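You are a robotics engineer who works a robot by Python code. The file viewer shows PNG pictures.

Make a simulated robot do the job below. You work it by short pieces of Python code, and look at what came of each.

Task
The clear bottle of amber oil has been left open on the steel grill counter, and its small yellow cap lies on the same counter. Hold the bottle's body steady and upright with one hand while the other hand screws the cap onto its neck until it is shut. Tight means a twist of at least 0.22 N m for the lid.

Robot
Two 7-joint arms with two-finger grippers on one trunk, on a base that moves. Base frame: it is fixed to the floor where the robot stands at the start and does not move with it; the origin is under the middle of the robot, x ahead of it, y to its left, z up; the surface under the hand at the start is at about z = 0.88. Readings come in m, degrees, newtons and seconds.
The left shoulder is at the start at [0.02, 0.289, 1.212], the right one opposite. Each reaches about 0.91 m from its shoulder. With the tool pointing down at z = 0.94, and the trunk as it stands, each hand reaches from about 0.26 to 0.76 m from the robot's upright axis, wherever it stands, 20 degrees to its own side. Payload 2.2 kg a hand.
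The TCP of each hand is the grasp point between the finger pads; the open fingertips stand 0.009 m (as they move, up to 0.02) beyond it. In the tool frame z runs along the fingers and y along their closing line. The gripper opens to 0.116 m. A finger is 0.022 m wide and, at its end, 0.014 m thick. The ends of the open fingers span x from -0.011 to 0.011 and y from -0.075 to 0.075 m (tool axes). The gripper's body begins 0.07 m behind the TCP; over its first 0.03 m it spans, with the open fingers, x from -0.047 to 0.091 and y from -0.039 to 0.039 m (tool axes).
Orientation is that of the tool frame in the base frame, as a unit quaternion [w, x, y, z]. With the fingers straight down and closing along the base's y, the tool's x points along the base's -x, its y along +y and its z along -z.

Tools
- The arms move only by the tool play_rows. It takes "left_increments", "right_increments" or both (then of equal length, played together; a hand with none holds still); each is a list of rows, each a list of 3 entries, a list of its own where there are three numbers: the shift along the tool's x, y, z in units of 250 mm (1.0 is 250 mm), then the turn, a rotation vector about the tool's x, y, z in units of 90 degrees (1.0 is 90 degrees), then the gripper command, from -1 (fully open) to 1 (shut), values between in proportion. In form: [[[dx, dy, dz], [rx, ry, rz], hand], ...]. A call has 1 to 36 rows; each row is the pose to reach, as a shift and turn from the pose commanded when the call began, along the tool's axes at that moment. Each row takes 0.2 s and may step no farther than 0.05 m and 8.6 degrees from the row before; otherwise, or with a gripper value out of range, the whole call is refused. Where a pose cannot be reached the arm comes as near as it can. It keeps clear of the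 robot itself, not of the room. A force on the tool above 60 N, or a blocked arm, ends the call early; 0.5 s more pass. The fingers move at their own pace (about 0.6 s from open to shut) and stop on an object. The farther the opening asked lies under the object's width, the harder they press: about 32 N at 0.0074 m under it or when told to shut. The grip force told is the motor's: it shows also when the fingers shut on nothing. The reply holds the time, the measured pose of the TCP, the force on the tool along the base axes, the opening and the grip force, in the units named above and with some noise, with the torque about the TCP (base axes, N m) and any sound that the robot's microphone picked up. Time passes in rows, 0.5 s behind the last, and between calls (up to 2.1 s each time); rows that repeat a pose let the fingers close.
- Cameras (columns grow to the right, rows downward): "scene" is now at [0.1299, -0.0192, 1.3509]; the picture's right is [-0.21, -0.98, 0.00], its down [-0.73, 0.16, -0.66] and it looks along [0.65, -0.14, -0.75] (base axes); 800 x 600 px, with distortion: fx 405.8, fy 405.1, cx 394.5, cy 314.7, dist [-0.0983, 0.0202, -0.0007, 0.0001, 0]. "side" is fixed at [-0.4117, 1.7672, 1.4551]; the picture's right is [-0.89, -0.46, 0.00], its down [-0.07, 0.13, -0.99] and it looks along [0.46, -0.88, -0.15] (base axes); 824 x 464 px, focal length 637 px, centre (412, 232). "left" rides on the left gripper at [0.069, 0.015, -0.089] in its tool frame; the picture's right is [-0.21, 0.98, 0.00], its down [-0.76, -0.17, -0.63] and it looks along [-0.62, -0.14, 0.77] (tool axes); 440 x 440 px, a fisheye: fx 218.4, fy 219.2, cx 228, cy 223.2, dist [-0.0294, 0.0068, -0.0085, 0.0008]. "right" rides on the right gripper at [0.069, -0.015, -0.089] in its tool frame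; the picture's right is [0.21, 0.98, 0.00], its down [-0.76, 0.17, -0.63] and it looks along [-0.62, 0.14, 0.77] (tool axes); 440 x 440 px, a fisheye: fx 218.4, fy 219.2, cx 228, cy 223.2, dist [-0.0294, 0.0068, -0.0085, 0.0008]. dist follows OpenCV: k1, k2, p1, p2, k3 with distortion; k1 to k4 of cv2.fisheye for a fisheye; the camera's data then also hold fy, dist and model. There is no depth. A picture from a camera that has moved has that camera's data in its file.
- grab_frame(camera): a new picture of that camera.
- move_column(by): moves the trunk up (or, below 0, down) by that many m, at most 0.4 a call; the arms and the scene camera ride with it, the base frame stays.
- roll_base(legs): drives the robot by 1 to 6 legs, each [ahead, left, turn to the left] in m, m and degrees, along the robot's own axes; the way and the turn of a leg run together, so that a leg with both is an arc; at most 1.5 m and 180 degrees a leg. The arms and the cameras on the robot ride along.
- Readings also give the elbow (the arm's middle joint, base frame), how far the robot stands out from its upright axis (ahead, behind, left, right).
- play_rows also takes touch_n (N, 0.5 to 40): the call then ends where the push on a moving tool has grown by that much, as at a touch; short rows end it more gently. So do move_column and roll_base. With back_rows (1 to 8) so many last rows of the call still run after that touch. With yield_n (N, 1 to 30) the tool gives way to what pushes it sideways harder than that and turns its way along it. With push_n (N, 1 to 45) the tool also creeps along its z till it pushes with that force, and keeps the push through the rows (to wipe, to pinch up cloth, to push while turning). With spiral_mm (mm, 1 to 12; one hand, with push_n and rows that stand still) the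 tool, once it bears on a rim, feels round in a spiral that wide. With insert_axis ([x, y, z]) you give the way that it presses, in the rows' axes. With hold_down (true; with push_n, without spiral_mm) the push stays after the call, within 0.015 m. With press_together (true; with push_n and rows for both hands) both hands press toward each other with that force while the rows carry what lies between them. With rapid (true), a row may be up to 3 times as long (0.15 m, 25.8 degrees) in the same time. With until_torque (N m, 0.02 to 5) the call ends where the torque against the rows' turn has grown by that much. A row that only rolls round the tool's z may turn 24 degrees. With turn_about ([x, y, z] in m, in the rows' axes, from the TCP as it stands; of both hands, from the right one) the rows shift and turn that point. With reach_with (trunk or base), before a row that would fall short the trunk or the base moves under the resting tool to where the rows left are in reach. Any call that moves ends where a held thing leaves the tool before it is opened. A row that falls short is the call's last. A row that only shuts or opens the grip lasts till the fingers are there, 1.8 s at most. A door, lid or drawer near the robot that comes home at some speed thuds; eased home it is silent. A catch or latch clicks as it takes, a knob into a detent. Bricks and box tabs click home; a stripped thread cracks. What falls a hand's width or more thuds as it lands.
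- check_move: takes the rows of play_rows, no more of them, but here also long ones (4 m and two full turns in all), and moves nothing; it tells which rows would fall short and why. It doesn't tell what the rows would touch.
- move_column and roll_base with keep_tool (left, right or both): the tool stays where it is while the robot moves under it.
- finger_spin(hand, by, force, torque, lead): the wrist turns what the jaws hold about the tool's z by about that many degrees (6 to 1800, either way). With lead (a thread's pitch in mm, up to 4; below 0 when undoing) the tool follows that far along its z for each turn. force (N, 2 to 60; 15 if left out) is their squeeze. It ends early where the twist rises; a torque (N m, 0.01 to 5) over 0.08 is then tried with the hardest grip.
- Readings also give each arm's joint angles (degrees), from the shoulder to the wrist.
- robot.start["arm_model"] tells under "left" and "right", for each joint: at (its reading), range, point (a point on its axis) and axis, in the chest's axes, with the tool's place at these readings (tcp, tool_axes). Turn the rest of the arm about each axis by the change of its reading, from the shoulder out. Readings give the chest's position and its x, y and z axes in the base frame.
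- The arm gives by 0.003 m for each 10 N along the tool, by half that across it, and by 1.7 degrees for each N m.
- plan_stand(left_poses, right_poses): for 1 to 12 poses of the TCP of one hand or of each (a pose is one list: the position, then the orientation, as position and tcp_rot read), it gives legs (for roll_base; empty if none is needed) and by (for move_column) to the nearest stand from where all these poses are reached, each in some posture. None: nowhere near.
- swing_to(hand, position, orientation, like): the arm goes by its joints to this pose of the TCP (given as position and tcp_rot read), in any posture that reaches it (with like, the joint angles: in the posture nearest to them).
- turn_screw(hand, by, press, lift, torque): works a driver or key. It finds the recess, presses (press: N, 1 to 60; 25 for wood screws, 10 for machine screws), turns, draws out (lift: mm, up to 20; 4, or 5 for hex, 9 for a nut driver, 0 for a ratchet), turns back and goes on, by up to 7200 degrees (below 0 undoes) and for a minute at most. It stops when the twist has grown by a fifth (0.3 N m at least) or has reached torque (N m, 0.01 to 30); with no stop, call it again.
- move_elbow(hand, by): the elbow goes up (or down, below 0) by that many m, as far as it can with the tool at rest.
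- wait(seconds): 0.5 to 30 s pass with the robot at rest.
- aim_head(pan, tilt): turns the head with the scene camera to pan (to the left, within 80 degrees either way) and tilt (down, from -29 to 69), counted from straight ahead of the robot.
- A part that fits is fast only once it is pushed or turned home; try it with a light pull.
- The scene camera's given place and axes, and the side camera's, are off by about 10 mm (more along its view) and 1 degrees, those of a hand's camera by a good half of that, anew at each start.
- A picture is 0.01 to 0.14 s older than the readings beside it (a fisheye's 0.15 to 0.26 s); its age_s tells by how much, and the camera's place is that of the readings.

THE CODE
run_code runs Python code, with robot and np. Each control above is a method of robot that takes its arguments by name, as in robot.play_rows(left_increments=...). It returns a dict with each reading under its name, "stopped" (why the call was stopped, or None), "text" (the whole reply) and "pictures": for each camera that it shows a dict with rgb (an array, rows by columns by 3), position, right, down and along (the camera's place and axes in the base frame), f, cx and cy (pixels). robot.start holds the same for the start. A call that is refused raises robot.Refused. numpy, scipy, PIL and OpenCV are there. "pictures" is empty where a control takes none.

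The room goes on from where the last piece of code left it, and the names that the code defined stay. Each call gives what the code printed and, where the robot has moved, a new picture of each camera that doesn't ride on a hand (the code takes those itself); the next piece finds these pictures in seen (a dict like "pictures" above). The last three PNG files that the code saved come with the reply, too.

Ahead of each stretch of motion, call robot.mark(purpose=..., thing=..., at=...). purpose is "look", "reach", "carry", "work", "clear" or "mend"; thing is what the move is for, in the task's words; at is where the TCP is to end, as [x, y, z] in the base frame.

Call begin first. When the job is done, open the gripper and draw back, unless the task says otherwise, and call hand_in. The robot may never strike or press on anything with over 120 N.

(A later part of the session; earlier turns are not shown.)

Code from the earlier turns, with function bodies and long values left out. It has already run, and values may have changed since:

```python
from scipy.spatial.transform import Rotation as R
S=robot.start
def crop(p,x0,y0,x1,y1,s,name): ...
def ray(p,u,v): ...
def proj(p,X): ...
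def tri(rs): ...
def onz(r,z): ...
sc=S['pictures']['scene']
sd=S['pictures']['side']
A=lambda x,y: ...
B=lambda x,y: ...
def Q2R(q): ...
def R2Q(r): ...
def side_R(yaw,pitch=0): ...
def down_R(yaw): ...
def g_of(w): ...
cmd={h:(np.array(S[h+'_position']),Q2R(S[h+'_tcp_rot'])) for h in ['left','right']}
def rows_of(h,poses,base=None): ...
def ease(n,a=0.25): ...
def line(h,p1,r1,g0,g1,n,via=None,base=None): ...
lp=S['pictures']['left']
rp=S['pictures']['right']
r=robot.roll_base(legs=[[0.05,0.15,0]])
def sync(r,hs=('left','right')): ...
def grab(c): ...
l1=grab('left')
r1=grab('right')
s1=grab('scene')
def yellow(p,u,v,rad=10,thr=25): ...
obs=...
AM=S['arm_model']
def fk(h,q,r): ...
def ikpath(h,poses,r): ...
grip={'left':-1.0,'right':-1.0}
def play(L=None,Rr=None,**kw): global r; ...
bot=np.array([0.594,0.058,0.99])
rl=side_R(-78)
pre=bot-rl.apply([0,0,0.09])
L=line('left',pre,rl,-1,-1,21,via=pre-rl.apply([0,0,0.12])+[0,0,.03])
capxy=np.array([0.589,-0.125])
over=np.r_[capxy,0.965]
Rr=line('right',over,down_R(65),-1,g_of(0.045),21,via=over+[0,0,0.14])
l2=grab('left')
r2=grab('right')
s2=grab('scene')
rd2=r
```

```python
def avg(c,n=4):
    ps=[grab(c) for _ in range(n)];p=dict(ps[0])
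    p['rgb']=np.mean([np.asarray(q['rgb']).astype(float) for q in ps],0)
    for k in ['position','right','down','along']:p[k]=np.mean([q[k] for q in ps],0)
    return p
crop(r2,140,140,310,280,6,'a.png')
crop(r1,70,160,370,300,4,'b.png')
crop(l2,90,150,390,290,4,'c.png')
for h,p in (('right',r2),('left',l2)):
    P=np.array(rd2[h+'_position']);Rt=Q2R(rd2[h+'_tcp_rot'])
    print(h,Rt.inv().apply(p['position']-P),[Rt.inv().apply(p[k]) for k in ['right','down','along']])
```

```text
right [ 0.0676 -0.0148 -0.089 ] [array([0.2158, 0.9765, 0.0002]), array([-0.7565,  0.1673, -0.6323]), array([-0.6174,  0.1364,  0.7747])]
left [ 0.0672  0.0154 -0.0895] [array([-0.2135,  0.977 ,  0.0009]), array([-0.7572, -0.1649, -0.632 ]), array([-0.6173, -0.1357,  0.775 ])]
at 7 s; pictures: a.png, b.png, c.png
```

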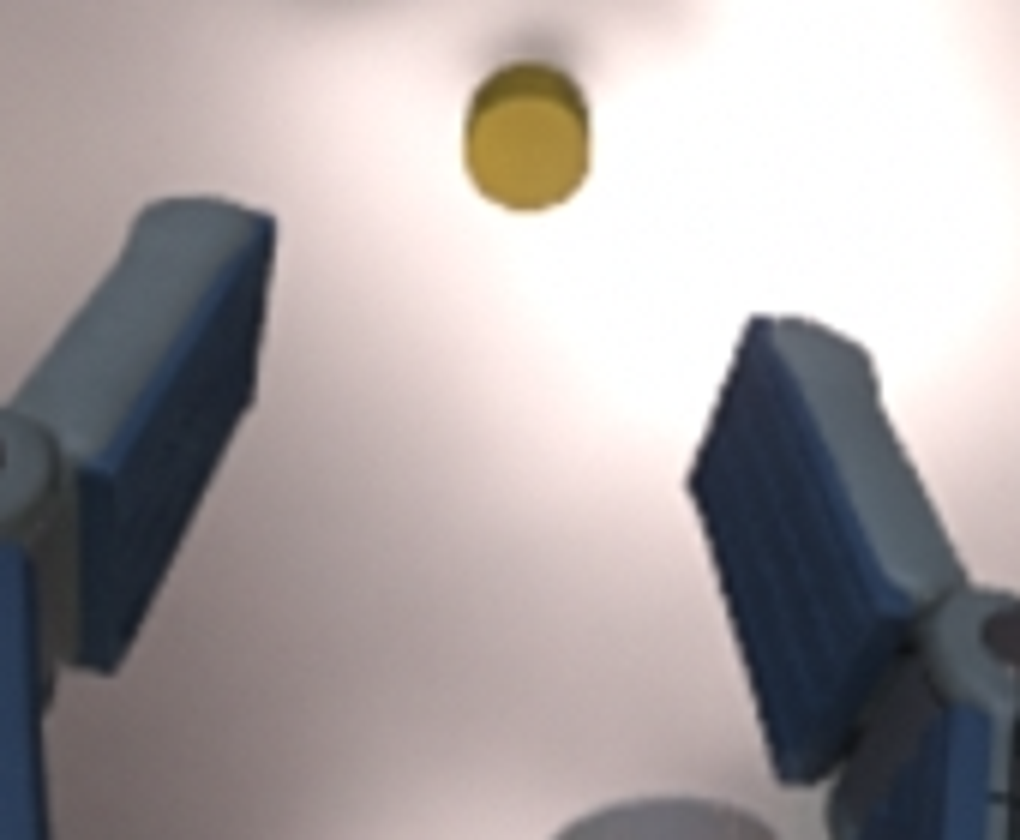

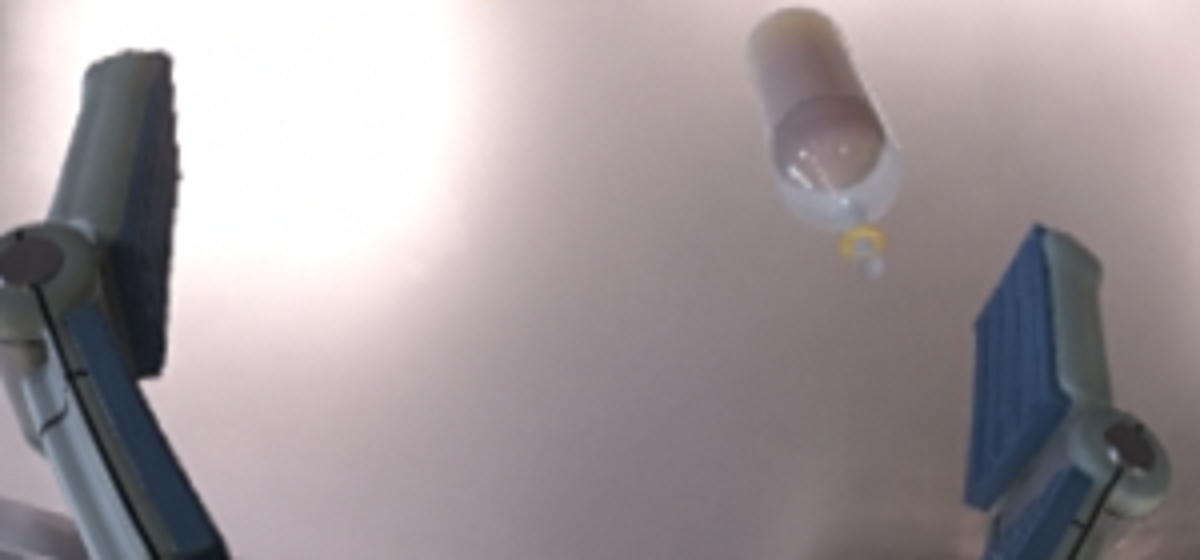

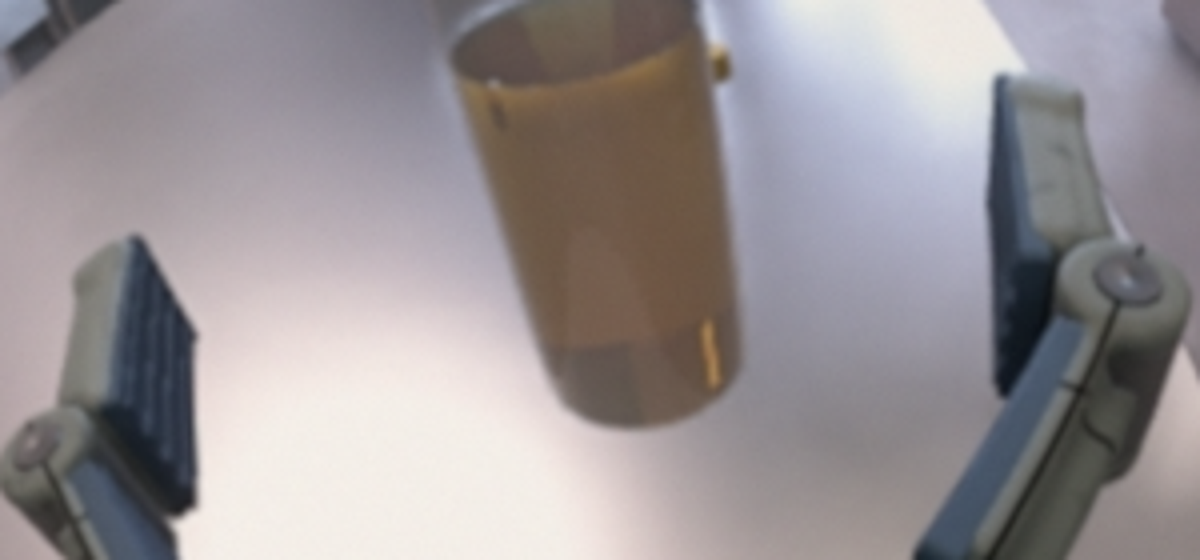

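```python
from scipy.optimize import least_squares
def nomcam(h):
    s=1 if h=='right' else -1
    M=np.array([[s*0.2145,0.9767,0],[-0.7568,s*0.1662,-0.6322],[-0.6175,s*0.1356,0.7748]]).T
    return np.array([0.069,-s*0.015,-0.089]),R.from_matrix(M)
def toolcam(h,x):
    p,M=nomcam(h);M=(R.from_rotvec(x[3:6])*M).as_matrix()
    return dict(position=p+x[:3],right=M[:,0],down=M[:,1],along=M[:,2],f=218.4,fy=219.2,cx=228.,cy=223.2,dist=r2['dist'],model='fisheye')
def worldcam(h,x,rd):
    c=toolcam(h,x);P=np.array(rd[h+'_position']);Rt=Q2R(rd[h+'_tcp_rot'])
    c['position']=P+Rt.apply(c['position'])
    for k in ['right','down','along']:c[k]=Rt.apply(c[k])
    return c
cv=lambda x0,y0,s:(lambda x,y:(x0+x/s-.5,y0+y/s-.5))
a=cv(140,140,6);b=cv(70,160,4);c=cv(90,150,4)
# sx, sy, back, state, uv
oR=[(1,-1,0,1,a(275,217)),(-1,-1,0,1,a(256,403)),(1,-1,1,1,a(112,472)),(-1,-1,1,1,a(113,674)),
    (1,1,0,1,a(751,316)),(-1,1,0,1,a(687,484)),(1,1,1,1,a(882,613)),(-1,1,1,1,a(782,783)),
    (1,-1,0,0,b(170,53)),(-1,-1,0,0,b(181,175)),(-1,-1,1,0,b(161,376)),
    (1,1,0,0,b(1037,223)),(-1,1,0,0,b(975,323)),(1,1,1,0,b(1058,402)),(-1,1,1,0,b(966,503))]
oL=[(1,-1,0,0,c(138,234)),(-1,-1,0,0,c(198,335)),(-1,-1,1,0,c(195,511)),(1,-1,1,0,c(108,408)),
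    (1,1,0,0,c(996,75)),(-1,1,0,0,c(986,200)),(-1,1,1,0,c(997,393)),(1,1,1,0,c(1020,258))]
def pads(h,x,o,ln,tip1,hw,dw):
    cam=toolcam(h,x);e=[]
    for sx,sy,bk,st,uv in o:
        w=[0.1145,0.0448][st]+dw;tip=[0.009,tip1][st]
        e+=list((proj(cam,[sx*hw,sy*w/2,tip-bk*ln])[0]-uv)/0.7)
    return e
def res(x):
    e=pads('right',x[:6],oR,*x[12:16])+pads('left',x[6:12],oL,*x[12:16])
    e+=list(x[:3]/.005)+list(x[3:6]/.01)+list(x[6:9]/.005)+list(x[9:12]/.01)+[(x[14]-.011)/.0005,x[15]/.001]
    return e
f=least_squares(res,np.r_[np.zeros(12),.037,.02,.011,0]);print(f.x,np.round(f.fun,1));print(np.sqrt(np.diag(np.linalg.inv(f.jac.T@f.jac))))
xR=f.x[:6];xL=f.x[6:12]
wc=worldcam('right',xR,rd2)
for z in [.888,.892,.896]:print(onz(ray(wc,*a(528,154)),z),np.linalg.norm(onz(ray(wc,*a(466,154)),z)-onz(ray(wc,*a(590,154)),z)))
rd1={'right_position':[0.4705,-0.0672,1.2501],'right_tcp_rot':[-0.001,0,1,-0.001],'left_position':[0.6087,0.4444,1.2395],'left_tcp_rot':[-0.001,-0.001,1,-0.001]}
print(tri([ray(wc,*a(528,137)),ray(worldcam('right',xR,rd1),191.97,154.32),ray(worldcam('right',xR,S),250.56,186.28)]))
wl=worldcam('left',xL,rd2)
print(tri([ray(wl,425/2-.5,146/2-.5),ray(worldcam('left',xL,S),95.2,188.6),ray(worldcam('right',xR,rd1),285.2,220.6)]))
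crop(l2,170,40,290,180,7,'a.png')
```

```text
[ 0.012   0.0028  0.0077  0.0021 -0.1167 -0.0118  0.0117  0.0076  0.0027
  0.0382 -0.1145  0.0286  0.0335  0.0162  0.0121  0.0077] [ -8.7   0.2  -8.5   1.9   8.8   1.7   8.3   0.    9.6   3.1   6.    4.2
  -9.8  -2.7 -11.2  -3.5   5.8   1.5   7.8   4.3 -15.3  -5.6  -5.1  -0.8
  -8.4  -0.4  10.8   0.8   9.7  -1.8   7.1   1.8  10.4   0.6  -6.1  -4.
  -7.6  -0.4 -13.4   3.3 -12.8   5.2   8.9  -2.2  12.3  -1.3   2.4   0.6
   1.5   0.2 -11.7  -1.2   2.3   1.5   0.5   3.8 -11.5   2.9   2.1   7.7]
[0.0007 0.0006 0.0008 0.0038 0.0063 0.0038 0.0007 0.001  0.0008 0.0055
 0.0069 0.0054 0.0003 0.0003 0.0001 0.0005]
[ 0.5883 -0.1146  0.888 ] 0.01728967805504494
[ 0.5877 -0.1169  0.892 ] 0.016854255726406718
[ 0.5871 -0.1192  0.896 ] 0.01641883339776849
(array([ 0.5983, -0.1292,  0.936 ]), [0.0210090506907098, 0.016610434185490436, 0.009422644772132885])
(array([0.6007, 0.0557, 1.0707]), [0.018748837147345886, 0.004537082775848677, 0.015226611088067912])
at 7 s; pictures: a.png
```

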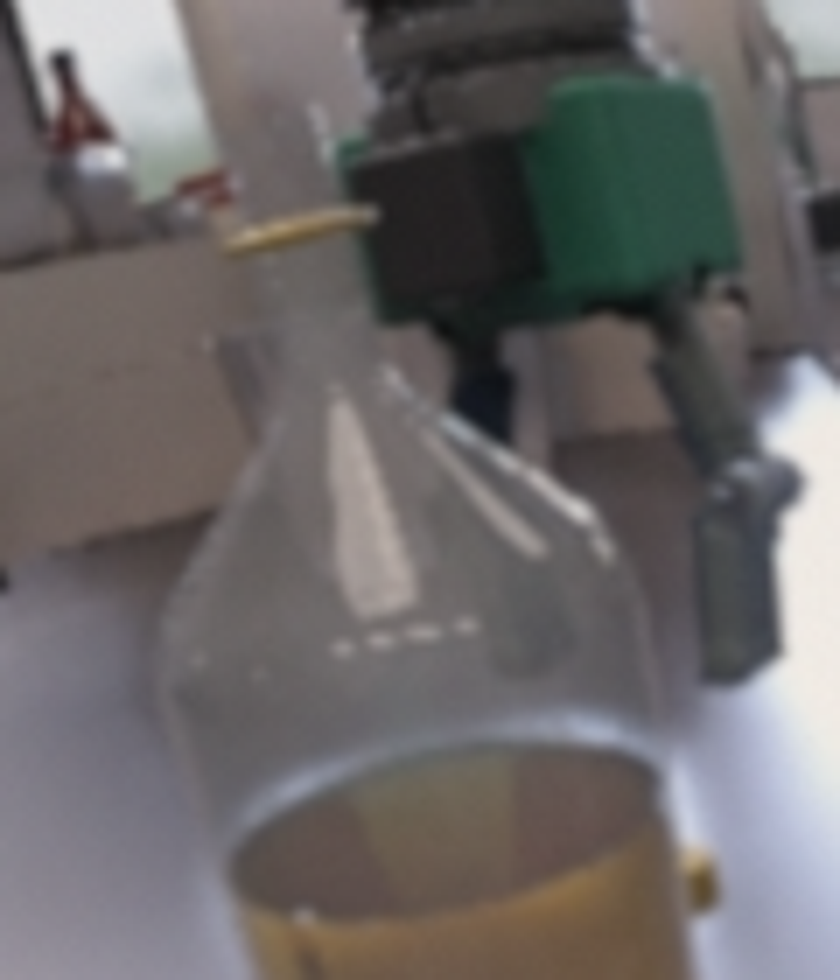

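```python
def pads(h,x,o,g):
    ln,tip1,hw,dw0,dw1,t0,t1=g
    cam=toolcam(h,x);e=[]
    for sx,sy,bk,st,uv in o:
        w=[0.1145+dw0,0.0448+dw1][st];tip=[0.009,tip1][st]
        e+=list((proj(cam,[sx*hw,sy*(w/2+bk*[t0,t1][st]),tip-bk*ln])[0]-uv)/0.7)
    return e
def res(x):
    e=pads('right',x[:6],oR,x[12:19])+pads('left',x[6:12],oL,x[12:19])
    e+=list(x[:3]/.005)+list(x[3:6]/.01)+list(x[6:9]/.005)+list(x[9:12]/.01)+[(x[14]-.011)/.0005,x[15]/.004,x[16]/.004]
    return e
f=least_squares(res,np.r_[np.zeros(12),.037,.02,.011,0,0,0,0]);print(f.x,np.round(f.fun,1));print(np.sqrt(np.diag(np.linalg.inv(f.jac.T@f.jac))))
xR=f.x[:6];xL=f.x[6:12]
wc=worldcam('right',xR,rd2)
for z in [.888,.892,.896]:print(onz(ray(wc,*a(528,154)),z),np.linalg.norm(onz(ray(wc,*a(466,154)),z)-onz(ray(wc,*a(590,154)),z)))
print(tri([ray(wc,*a(528,137)),ray(worldcam('right',xR,rd1),191.97,154.32),ray(worldcam('right',xR,S),250.56,186.28)]))
wl=worldcam('left',xL,rd2)
print(tri([ray(wl,*cv(170,40,7)(301,231)),ray(worldcam('left',xL,S),95.2,188.6),ray(worldcam('right',xR,rd1),285.2,220.6)]))
crop(s2,470,160,560,320,6,'a.png');crop(s2,200,180,420,350,5,'b.png')
```

```text
[-0.0018  0.0036  0.0038  0.0049 -0.013  -0.0112 -0.0044  0.0005  0.0005
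  0.01   -0.0076  0.0061  0.0365  0.0165  0.0102  0.0091 -0.001  -0.0124
  0.0052] [ 0.8  1.4 -0.4  0.5  0.4 -0.3 -0.3 -0.1  0.4  0.7  0.3  0.5  0.1 -1.2
  0.2 -0.3  0.2 -0.7 -0.2 -0.2 -1.1  0.9  0.  -0.5  0.7 -1.1 -1.9 -0.2
  0.7  0.8 -0.1  0.8 -0.9  0.  -0.3  0.2  1.3 -1.3 -1.4 -0.4 -0.5 -0.3
  0.5  1.8  0.9 -0.5 -0.4  0.7  0.8  0.5 -1.3 -1.1 -0.9  0.1  0.1  1.
 -0.8  0.6 -1.6  2.3 -0.2]
[0.0015 0.0006 0.002  0.0038 0.007  0.0037 0.0014 0.0009 0.002  0.0048
 0.0072 0.0045 0.0008 0.0003 0.0002 0.0024 0.001  0.0004 0.0003]
[ 0.5863 -0.1195  0.888 ] 0.01678472053243013
[ 0.5858 -0.1213  0.892 ] 0.016372138663572608
[ 0.5854 -0.1231  0.896 ] 0.01595955679471509
(array([ 0.5894, -0.1236,  0.8937]), [0.00429656933001734, 0.00503793649106951, 0.004334863163259765])
(array([0.5938, 0.0594, 1.0613]), [0.005449758782377271, 0.0018195300551706961, 0.004103521168395112])
at 7 s; pictures: a.png, b.png
```

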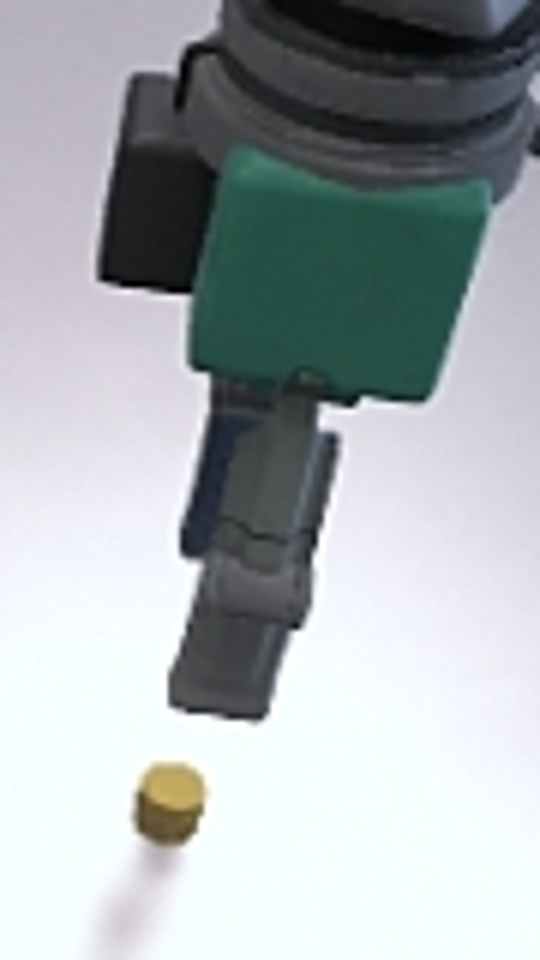

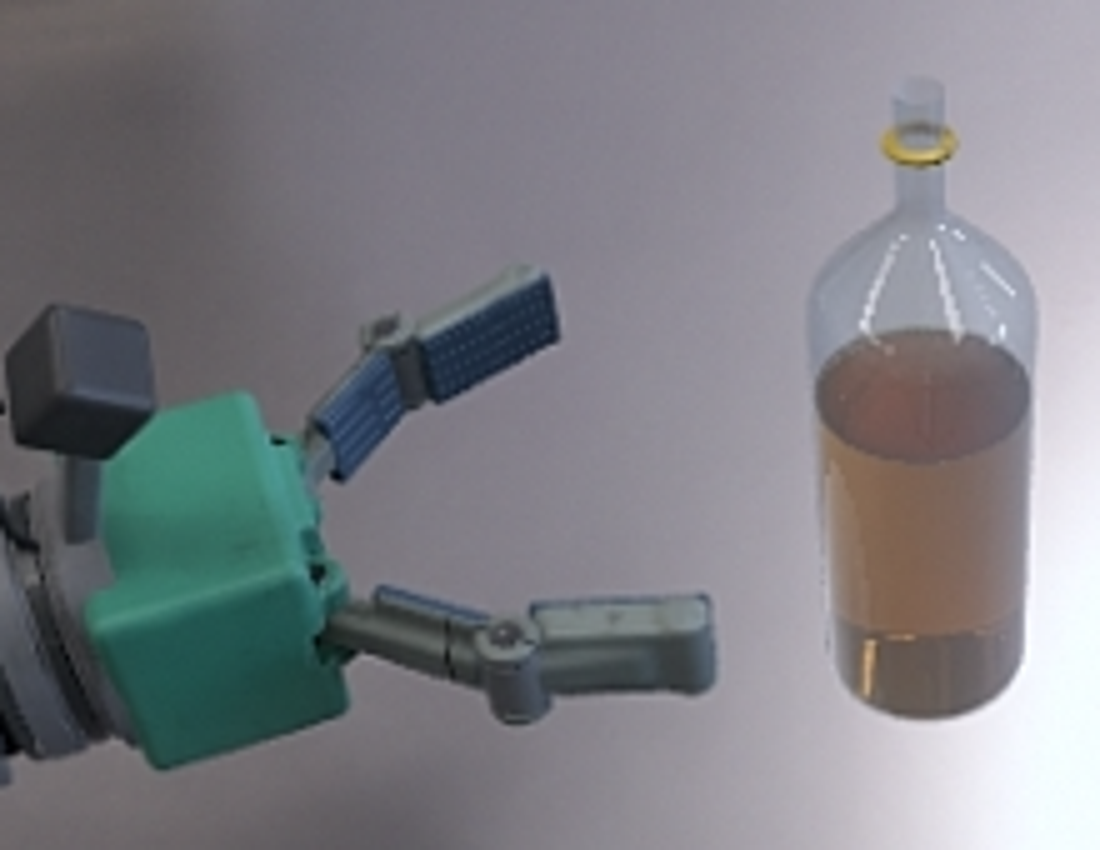

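```python
def adj(p,x):
    M=np.stack([p['right'],p['down'],p['along']],1);M2=M@R.from_rotvec(x[3:6]).as_matrix()
    q={k:v for k,v in p.items()};q['position']=p['position']+M@x[:3];q['right'],q['down'],q['along']=M2.T;return q
def T2W(h,rd,v): return np.array(rd[h+'_position'])+Q2R(rd[h+'_tcp_rot']).apply(v)
sa=cv(470,160,6);sb=cv(200,180,5);A0=cv(220,170,5);B0=cv(350,240,10);la=cv(170,40,7)
def unpack(x): return dict(xR=x[:6],xL=x[6:12],g=x[12:19],xS=x[19:25],xD=x[25:31],cap=x[31:33],zt=x[33],hc=x[34],bot=x[35:37],zr=x[37],zl=x[38],ztop=x[39])
def res2(x,extra=None):
    u=unpack(x);e=res(x[:19]);ln,tip1,hw,dw0,dw1,t0,t1=u['g']
    e+=list(u['xS'][:3]/[.008,.008,.015])+list(u['xS'][3:]/.015)+list(u['xD'][:3]/[.008,.008,.015])+list(u['xD'][3:]/.015)+[(u['zt']-.88)/.004]
    ct=np.r_[u['cap'],u['zt']+u['hc']];cm=np.r_[u['cap'],u['zt']+u['hc']/2];cb=np.r_[u['cap'],u['zt']]
    ring=np.r_[u['bot'],u['zr']];liq=np.r_[u['bot'],u['zl']];top=np.r_[u['bot'],u['ztop']];bb=np.r_[u['bot'],u['zt']]
    c0,c1,c2=[adj(p,u['xS']) for p in (sc,s1,s2)];d0=adj(sd,u['xD'])
    W=lambda h,rd:worldcam(h,u['xR'] if h=='right' else u['xL'],rd)
    O=[(c0,cm,(397.7,284.9),.6),(c1,cm,(498.6,292.9),.6),(c2,ct,sa(172,788),.5),(c2,cm,sa(170,803),.5),
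       (c0,ring,A0(184,156),.6),(c1,ring,(384.6,208.6),.6),(c2,ring,sb(919,144),.5),(c2,top,sb(918,91),.6),(c2,liq,sb(923,395),.6),(c2,bb,sb(928,660),1.2),(c0,liq,A0(250,404),.6),
       (d0,ct,B0(583,613),.4),(d0,cb,B0(583,655),.5),(d0,ring,B0(295,225),.4),(d0,liq,B0(295,465),.6),(d0,bb,B0(298,780),.7),
       (W('right',rd2),ct,a(528,154),1.),(W('right',rd2),cb,a(529,114),1.2),(W('right',rd1),cm,(191.97,154.32),.7),(W('right',S),cm,(250.56,186.28),.7),(W('right',rd1),ring,b(862,246),.8),
       (W('left',rd2),ring,la(301,231),1.),(W('left',S),ring,(95.2,188.6),1.),(W('left',S),cm,(79.6,169),1.),(W('left',rd2),liq,la(450,835),2.)]
    wo=(0.1145+dw0)/2;w1=(0.0448+dw1)/2
    O+=[(c2,T2W('left',rd2,[hw,-wo,.009]),sb(549,273),.8),(c2,T2W('left',rd2,[-hw,-wo,.009]),sb(559,340),.8),(c2,T2W('left',rd2,[hw,wo,.009]),sb(710,594),.8),
        (c2,T2W('left',rd2,[hw,-wo-t0,.009-ln]),sb(422,339),.8),(c2,T2W('left',rd2,[-hw,-wo-t0,.009-ln]),sb(437,402),.8),(c2,T2W('left',rd2,[hw,wo+t0,.009-ln]),sb(531,603),.8),
        (c2,T2W('right',rd2,[0,w1+.013,tip1]),sa(217,714),.8),(c2,T2W('right',rd2,[-hw,-w1,tip1]),sa(180,555),.8)]
    if extra: O+=extra(u,W,dict(ct=ct,cm=cm,cb=cb,ring=ring,top=top,liq=liq,bb=bb))
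    for cam,X,uv,s in O:e+=list((proj(cam,X)[0]-uv)/s)
    return e
x0=np.r_[f.x,np.zeros(12),.589,-.125,.88,.015,.594,.058,1.061,.98,1.078]
F=least_squares(res2,x0,x_scale=.01);U=unpack(F.x);sg=unpack(np.sqrt(np.diag(np.linalg.inv(F.jac.T@F.jac))))
for k in U:print(k,U[k],sg[k])
print(np.round(F.fun[74:].reshape(-1,2),1).tolist())
print('cap in tool',Q2R(rd2['right_tcp_rot']).inv().apply(np.r_[U['cap'],U['zt']]-rd2['right_position']))
print('bottle in tool',Q2R(rd2['left_tcp_rot']).inv().apply(np.r_[U['bot'],.99]-rd2['left_position']))
```

```text
xR [-0.0004  0.0035 -0.0026  0.0088  0.0081 -0.0098] [0.0007 0.0004 0.0009 0.0022 0.0029 0.0025]
xL [-0.0023  0.0015 -0.0052  0.0119  0.003   0.0071] [0.0008 0.0006 0.0009 0.0031 0.0045 0.0032]
g [ 0.039   0.017   0.0105  0.0155  0.0013 -0.0135  0.0052] [0.0004 0.0003 0.0001 0.0012 0.0006 0.0003 0.0003]
xS [-0.0038  0.0077  0.0078  0.      0.0069 -0.0073] [0.0022 0.003  0.0015 0.0055 0.0037 0.0024]
xD [ 0.003  -0.0017 -0.0014  0.0025  0.0004  0.0053] [0.0074 0.0073 0.0126 0.0035 0.0037 0.0084]
cap [ 0.5846 -0.1247] [0.0006 0.0006]
zt 0.879549962823839 0.0012055558179889436
hc 0.013252845627831212 0.0013678314848185062
bot [0.59   0.0571] [0.0007 0.0005]
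zr 1.0631045878616667 0.0007204013463268178
zl 0.9840768617671349 0.0009207547950100391
ztop 1.0780884224697993 0.0010804532106062422
[[0.0, -0.1], [-0.2, 0.4], [0.5, -0.8], [-0.5, 0.1], [-0.4, -0.1], [0.6, -0.9], [-0.1, 0.5], [0.0, -0.0], [-0.5, 0.5], [-0.6, -0.4], [-0.3, -0.3], [-0.5, 0.6], [-0.4, -0.5], [0.0, -0.7], [0.6, 0.2], [0.6, 0.6], [0.2, -0.5], [0.1, 0.1], [-1.5, -0.6], [1.8, 0.1], [-1.1, -1.9], [-1.0, 0.4], [-0.6, -0.5], [-0.0, 0.2], [-0.2, -0.3], [0.8, 0.9], [0.9, -0.7], [-0.5, -0.2], [0.4, 0.9], [0.2, 0.4], [-0.4, 0.1], [-0.4, 0.3], [0.6, -0.4]]
cap in tool [-0.0007  0.0031  0.0859]
bottle in tool [-0.0008  0.0024  0.0893]
at 7 s; pictures: none, as the robot has not moved
```

```python
sync(r)
bot=np.r_[U['bot'],0.988];capg=np.r_[U['cap'],0.906]
L=line('left',bot,rl,-1,g_of(0.095),9)
Rr=line('right',capg,down_R(65),g_of(0.045),g_of(0.03),9,via=capg+[0,0,.03])
robot.mark(purpose='reach',thing='bottle of oil (left hand) and yellow cap (right hand)',at=capg.tolist())
play(L,Rr)
l3=avg('left');r3=avg('right');s3=avg('scene');rd3=r
crop(l3,0,0,440,440,2,'left.png');crop(r3,140,130,310,280,6,'right.png');crop(s3,320,180,560,340,4,'a.png')
```

```text
clock: 9.9
left_position: [0.5908, 0.0579, 0.9878]
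left_tcp_rot: [0.445, 0.552, -0.443, 0.549]
left_wrist_force: [0.3, 0.1, 0.3]
left_torque: [0.0, 0.02, 0.02]
left_grip_width: 0.0931
left_gripper_force: 0.2
left_joint angles: [93.4, 11.7, 47.1, 87.1, 87.6, -42.3, 7.1]
left_elbow: [0.4329, 0.4899, 1.2123]
right_position: [0.5855, -0.1251, 0.9059]
right_tcp_rot: [0.001, -0.536, 0.844, 0.0]
right_wrist_force: [-0.1, -0.1, 0.2]
right_torque: [-0.02, -0.02, 0.0]
right_grip_width: 0.0289
right_gripper_force: 0.1
right_joint angles: [118.6, 23.1, 27.5, 95.4, -57.2, -42.8, -22.3]
right_elbow: [0.3811, -0.2685, 1.3511]
left joints allow a turn about the tool's z of: [180.0, -160.0]
right joints allow a turn about the tool's z of: [270.0, -150.0]
trunk travel left (down, up): [-0.356, 0.134]
robot x, y, heading: [0.0495, 0.148, -0.0]
stands out: [0.604, 0.298, 0.417, 0.498]
chest position: [0.0567, 0.1498, 1.2111]
chest axes: [[1.0, 0.0002, -0.005], [-0.0002, 1.0, 0.0012], [0.005, -0.0012, 1.0]]
head pan, tilt: [-12.4, 48.2]
at 10 s; pictures: scene, side, left.png, right.png, a.png
```

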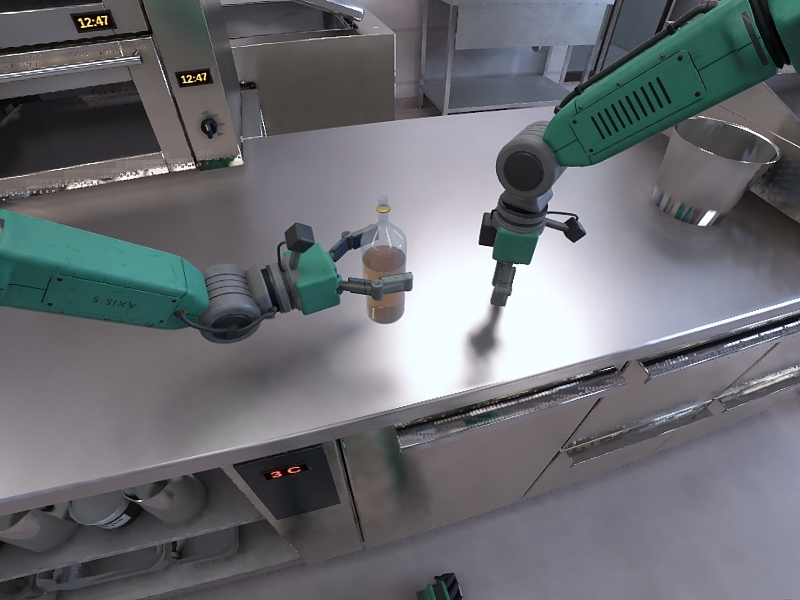

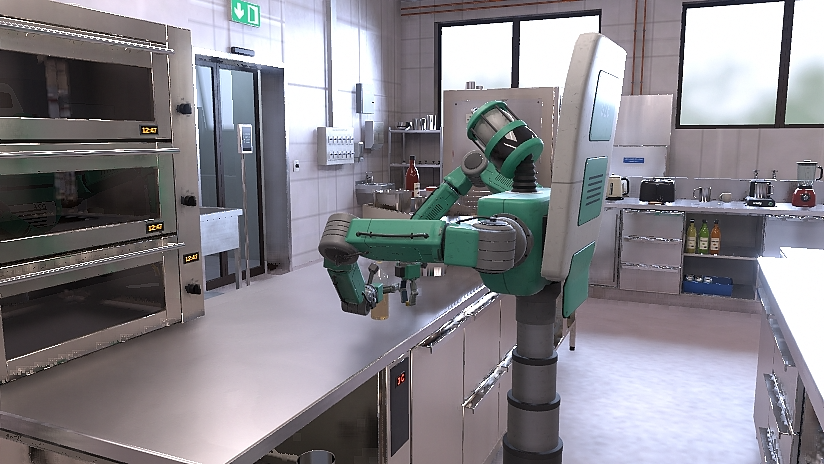

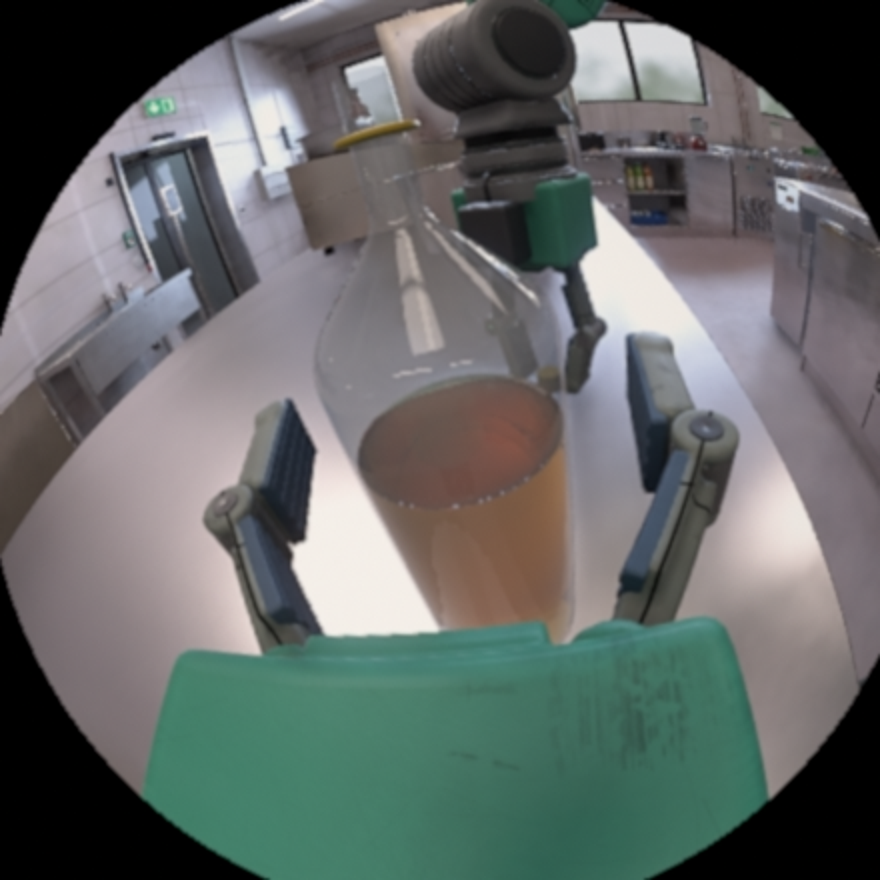

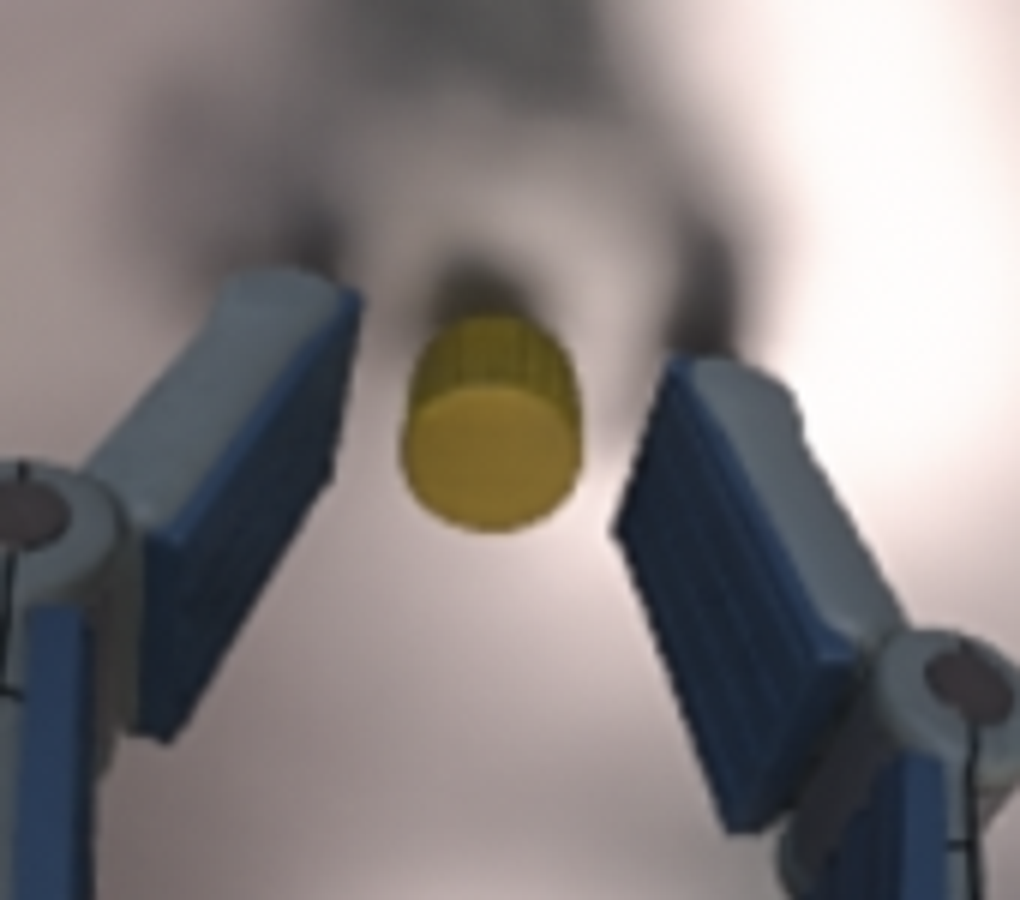

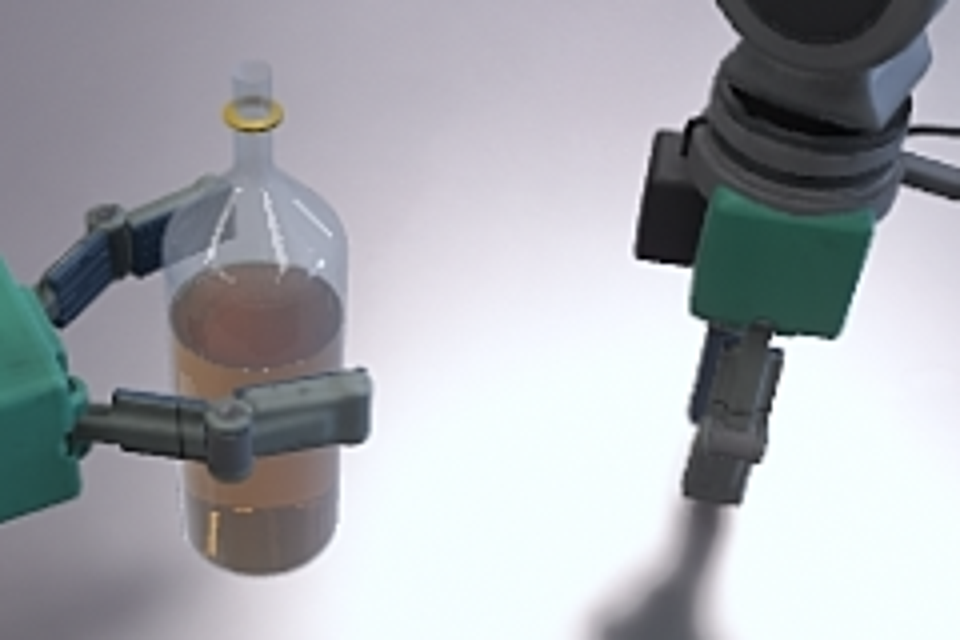

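```python
a3=cv(140,130,6)
oR3=[(1,-1,0,a3(364,294)),(-1,-1,0,a3(334,478)),(1,-1,1,a3(178,545)),(-1,-1,1,a3(168,744)),(1,1,0,a3(671,356)),(-1,1,0,a3(612,530)),(1,1,1,a3(820,660)),(-1,1,1,a3(728,833))]
rim3=[a3(*p) for p in [(401,447),(582,452),(492,533),(488,383),(428,508),(556,509),(430,401),(552,403)]]
ang=np.linspace(0,2*np.pi,361);circ=np.stack([np.cos(ang),np.sin(ang),0*ang],1)
def res3(x):
    ex=lambda u,W,P:[(W('left',rd3),P['ring'],(377.5/2-.5,135/2-.5),1.2),(W('left',rd3),P['cm'],(549/2-.5,379/2-.5),1.)]
    e=res2(x[:40],ex);u=unpack(x);tip,dw,t,rc=x[40:44];ln,_,hw=u['g'][:3];cam=toolcam('right',u['xR'])
    for sx,sy,bk,uv in oR3:e+=list((proj(cam,[sx*hw,sy*((0.0289+dw)/2+bk*t),tip-bk*ln])[0]-uv)/.6)
    w=worldcam('right',u['xR'],rd3)
    for uv in rim3:e.append((np.linalg.norm(onz(ray(w,*uv),u['zt']+u['hc'])[:2]-u['cap'])-rc)/.0004)
    for uv in [a3(497,314),a3(445,331),a3(550,337)]:e.append((np.linalg.norm(onz(ray(w,*uv),u['zt'])[:2]-u['cap'])-rc)/.0004)
    return e
F3=least_squares(res3,np.r_[F.x,.017,0,.007,.008],x_scale=.01);U=unpack(F3.x)
for k in U:print(k,U[k])
print(F3.x[40:],F3.fun[-31:].round(1))
print('cap in tool',Q2R(rd3['right_tcp_rot']).inv().apply(np.r_[U['cap'],U['zt']]-rd3['right_position']))
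print('bottle in tool',Q2R(rd3['left_tcp_rot']).inv().apply(np.r_[U['bot'],.988]-rd3['left_position']))
crop(l3,230,140,320,210,10,'a.png');crop(l3,150,20,240,110,10,'b.png')
```

```text
xR [-0.      0.0036 -0.0022  0.0088  0.0031 -0.0095]
xL [-0.0022  0.0016 -0.0051  0.0128  0.0016  0.0073]
g [ 0.039   0.017   0.0105  0.0154  0.0012 -0.0134  0.0052]
xS [-0.0033  0.0107  0.0093  0.0066  0.0058 -0.0085]
xD [ 0.004  -0.0001  0.0051  0.0033 -0.0007  0.0043]
cap [ 0.5859 -0.1241]
zt 0.8807909600299788
hc 0.013117692477032317
bot [0.5905 0.0572]
zr 1.0628091081907973
zl 0.9841080657917268
ztop 1.0776622244173504
[0.0172 0.0006 0.0086 0.0086] [ 0.3 -0.4 -0.4 -0.   0.1  1.4 -0.3  0.3  0.5 -1.3  0.2 -0.1 -0.4  1.4
  0.2  0.4  0.4 -1.1  0.3  0.6  0.5  0.   0.7 -0.1  0.2 -0.3  0.3 -0.2
  0.3 -0.3 -1. ]
cap in tool [-0.001   0.0001  0.0251]
bottle in tool [0.0002 0.0004 0.0006]
at 10 s; pictures: a.png, b.png
```

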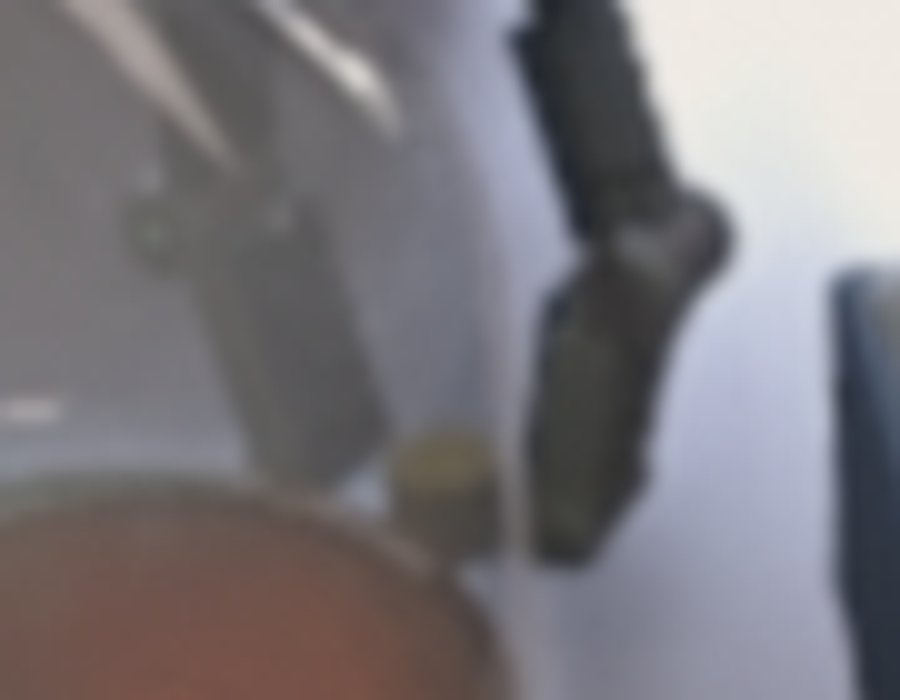

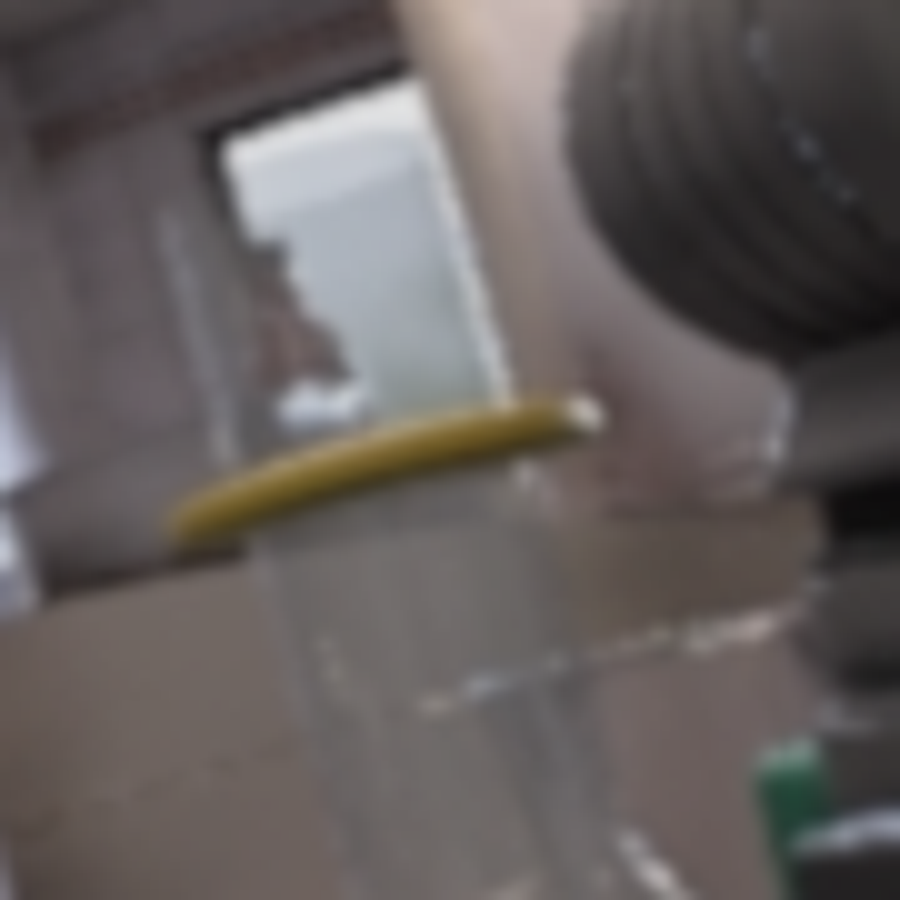

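```python
pR=cmd['right'][0]+cmd['right'][1].apply([-0.001,0,0.0032])
L=[(cmd['left'][0],cmd['left'][1],g_of(w)) for w in [0.08,0.068,0.060,0.054,0.047]]
Rr=[(pR,cmd['right'][1],g_of(w)) for w in [0.030,0.024,0.019,0.013,0.0]]
robot.mark(purpose='reach',thing='bottle of oil (left hand) and yellow cap (right hand)',at=pR.tolist())
play(L,Rr)
l4=avg('left');r4=avg('right');s4=avg('scene');rd4=r
crop(l4,0,0,440,440,2,'left.png');crop(r4,140,130,310,280,6,'right.png');crop(s4,320,180,560,340,4,'a.png')
```

```text
clock: 11.9
left_position: [0.5913, 0.0563, 0.9891]
left_tcp_rot: [0.445, 0.552, -0.443, 0.549]
left_wrist_force: [0.1, 0.7, 2.7]
left_mean force: [-0.17, -0.05, 1.68]
left_torque: [-0.04, 0.13, 0.02]
left_grip_width: 0.0555
left_gripper_force: 30.7
left_joint angles: [93.5, 11.7, 47.1, 87.1, 87.4, -42.3, 7.3]
left_elbow: [0.4336, 0.4917, 1.2142]
right_position: [0.5841, -0.1229, 0.9033]
right_tcp_rot: [0.003, -0.541, 0.841, 0.0]
right_wrist_force: [0.4, 0.6, 1.4]
right_mean force: [0.22, -0.29, 0.69]
right_torque: [0.0, 0.04, -0.03]
right_grip_width: 0.0163
right_gripper_force: 32.4
right_joint angles: [118.3, 23.0, 27.4, 95.3, -57.5, -42.2, -22.6]
right_elbow: [0.3813, -0.2693, 1.3501]
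left joints allow a turn about the tool's z of: [180.0, -160.0]
right joints allow a turn about the tool's z of: [270.0, -150.0]
trunk travel left (down, up): [-0.356, 0.134]
robot x, y, heading: [0.0495, 0.148, -0.0]
stands out: [0.593, 0.299, 0.417, 0.498]
chest position: [0.0563, 0.15, 1.2111]
chest axes: [[1.0, 0.0002, -0.0047], [-0.0002, 1.0, 0.001], [0.0047, -0.001, 1.0]]
head pan, tilt: [-12.4, 48.2]
at 12 s; pictures: scene, side, left.png, right.png, a.png
```

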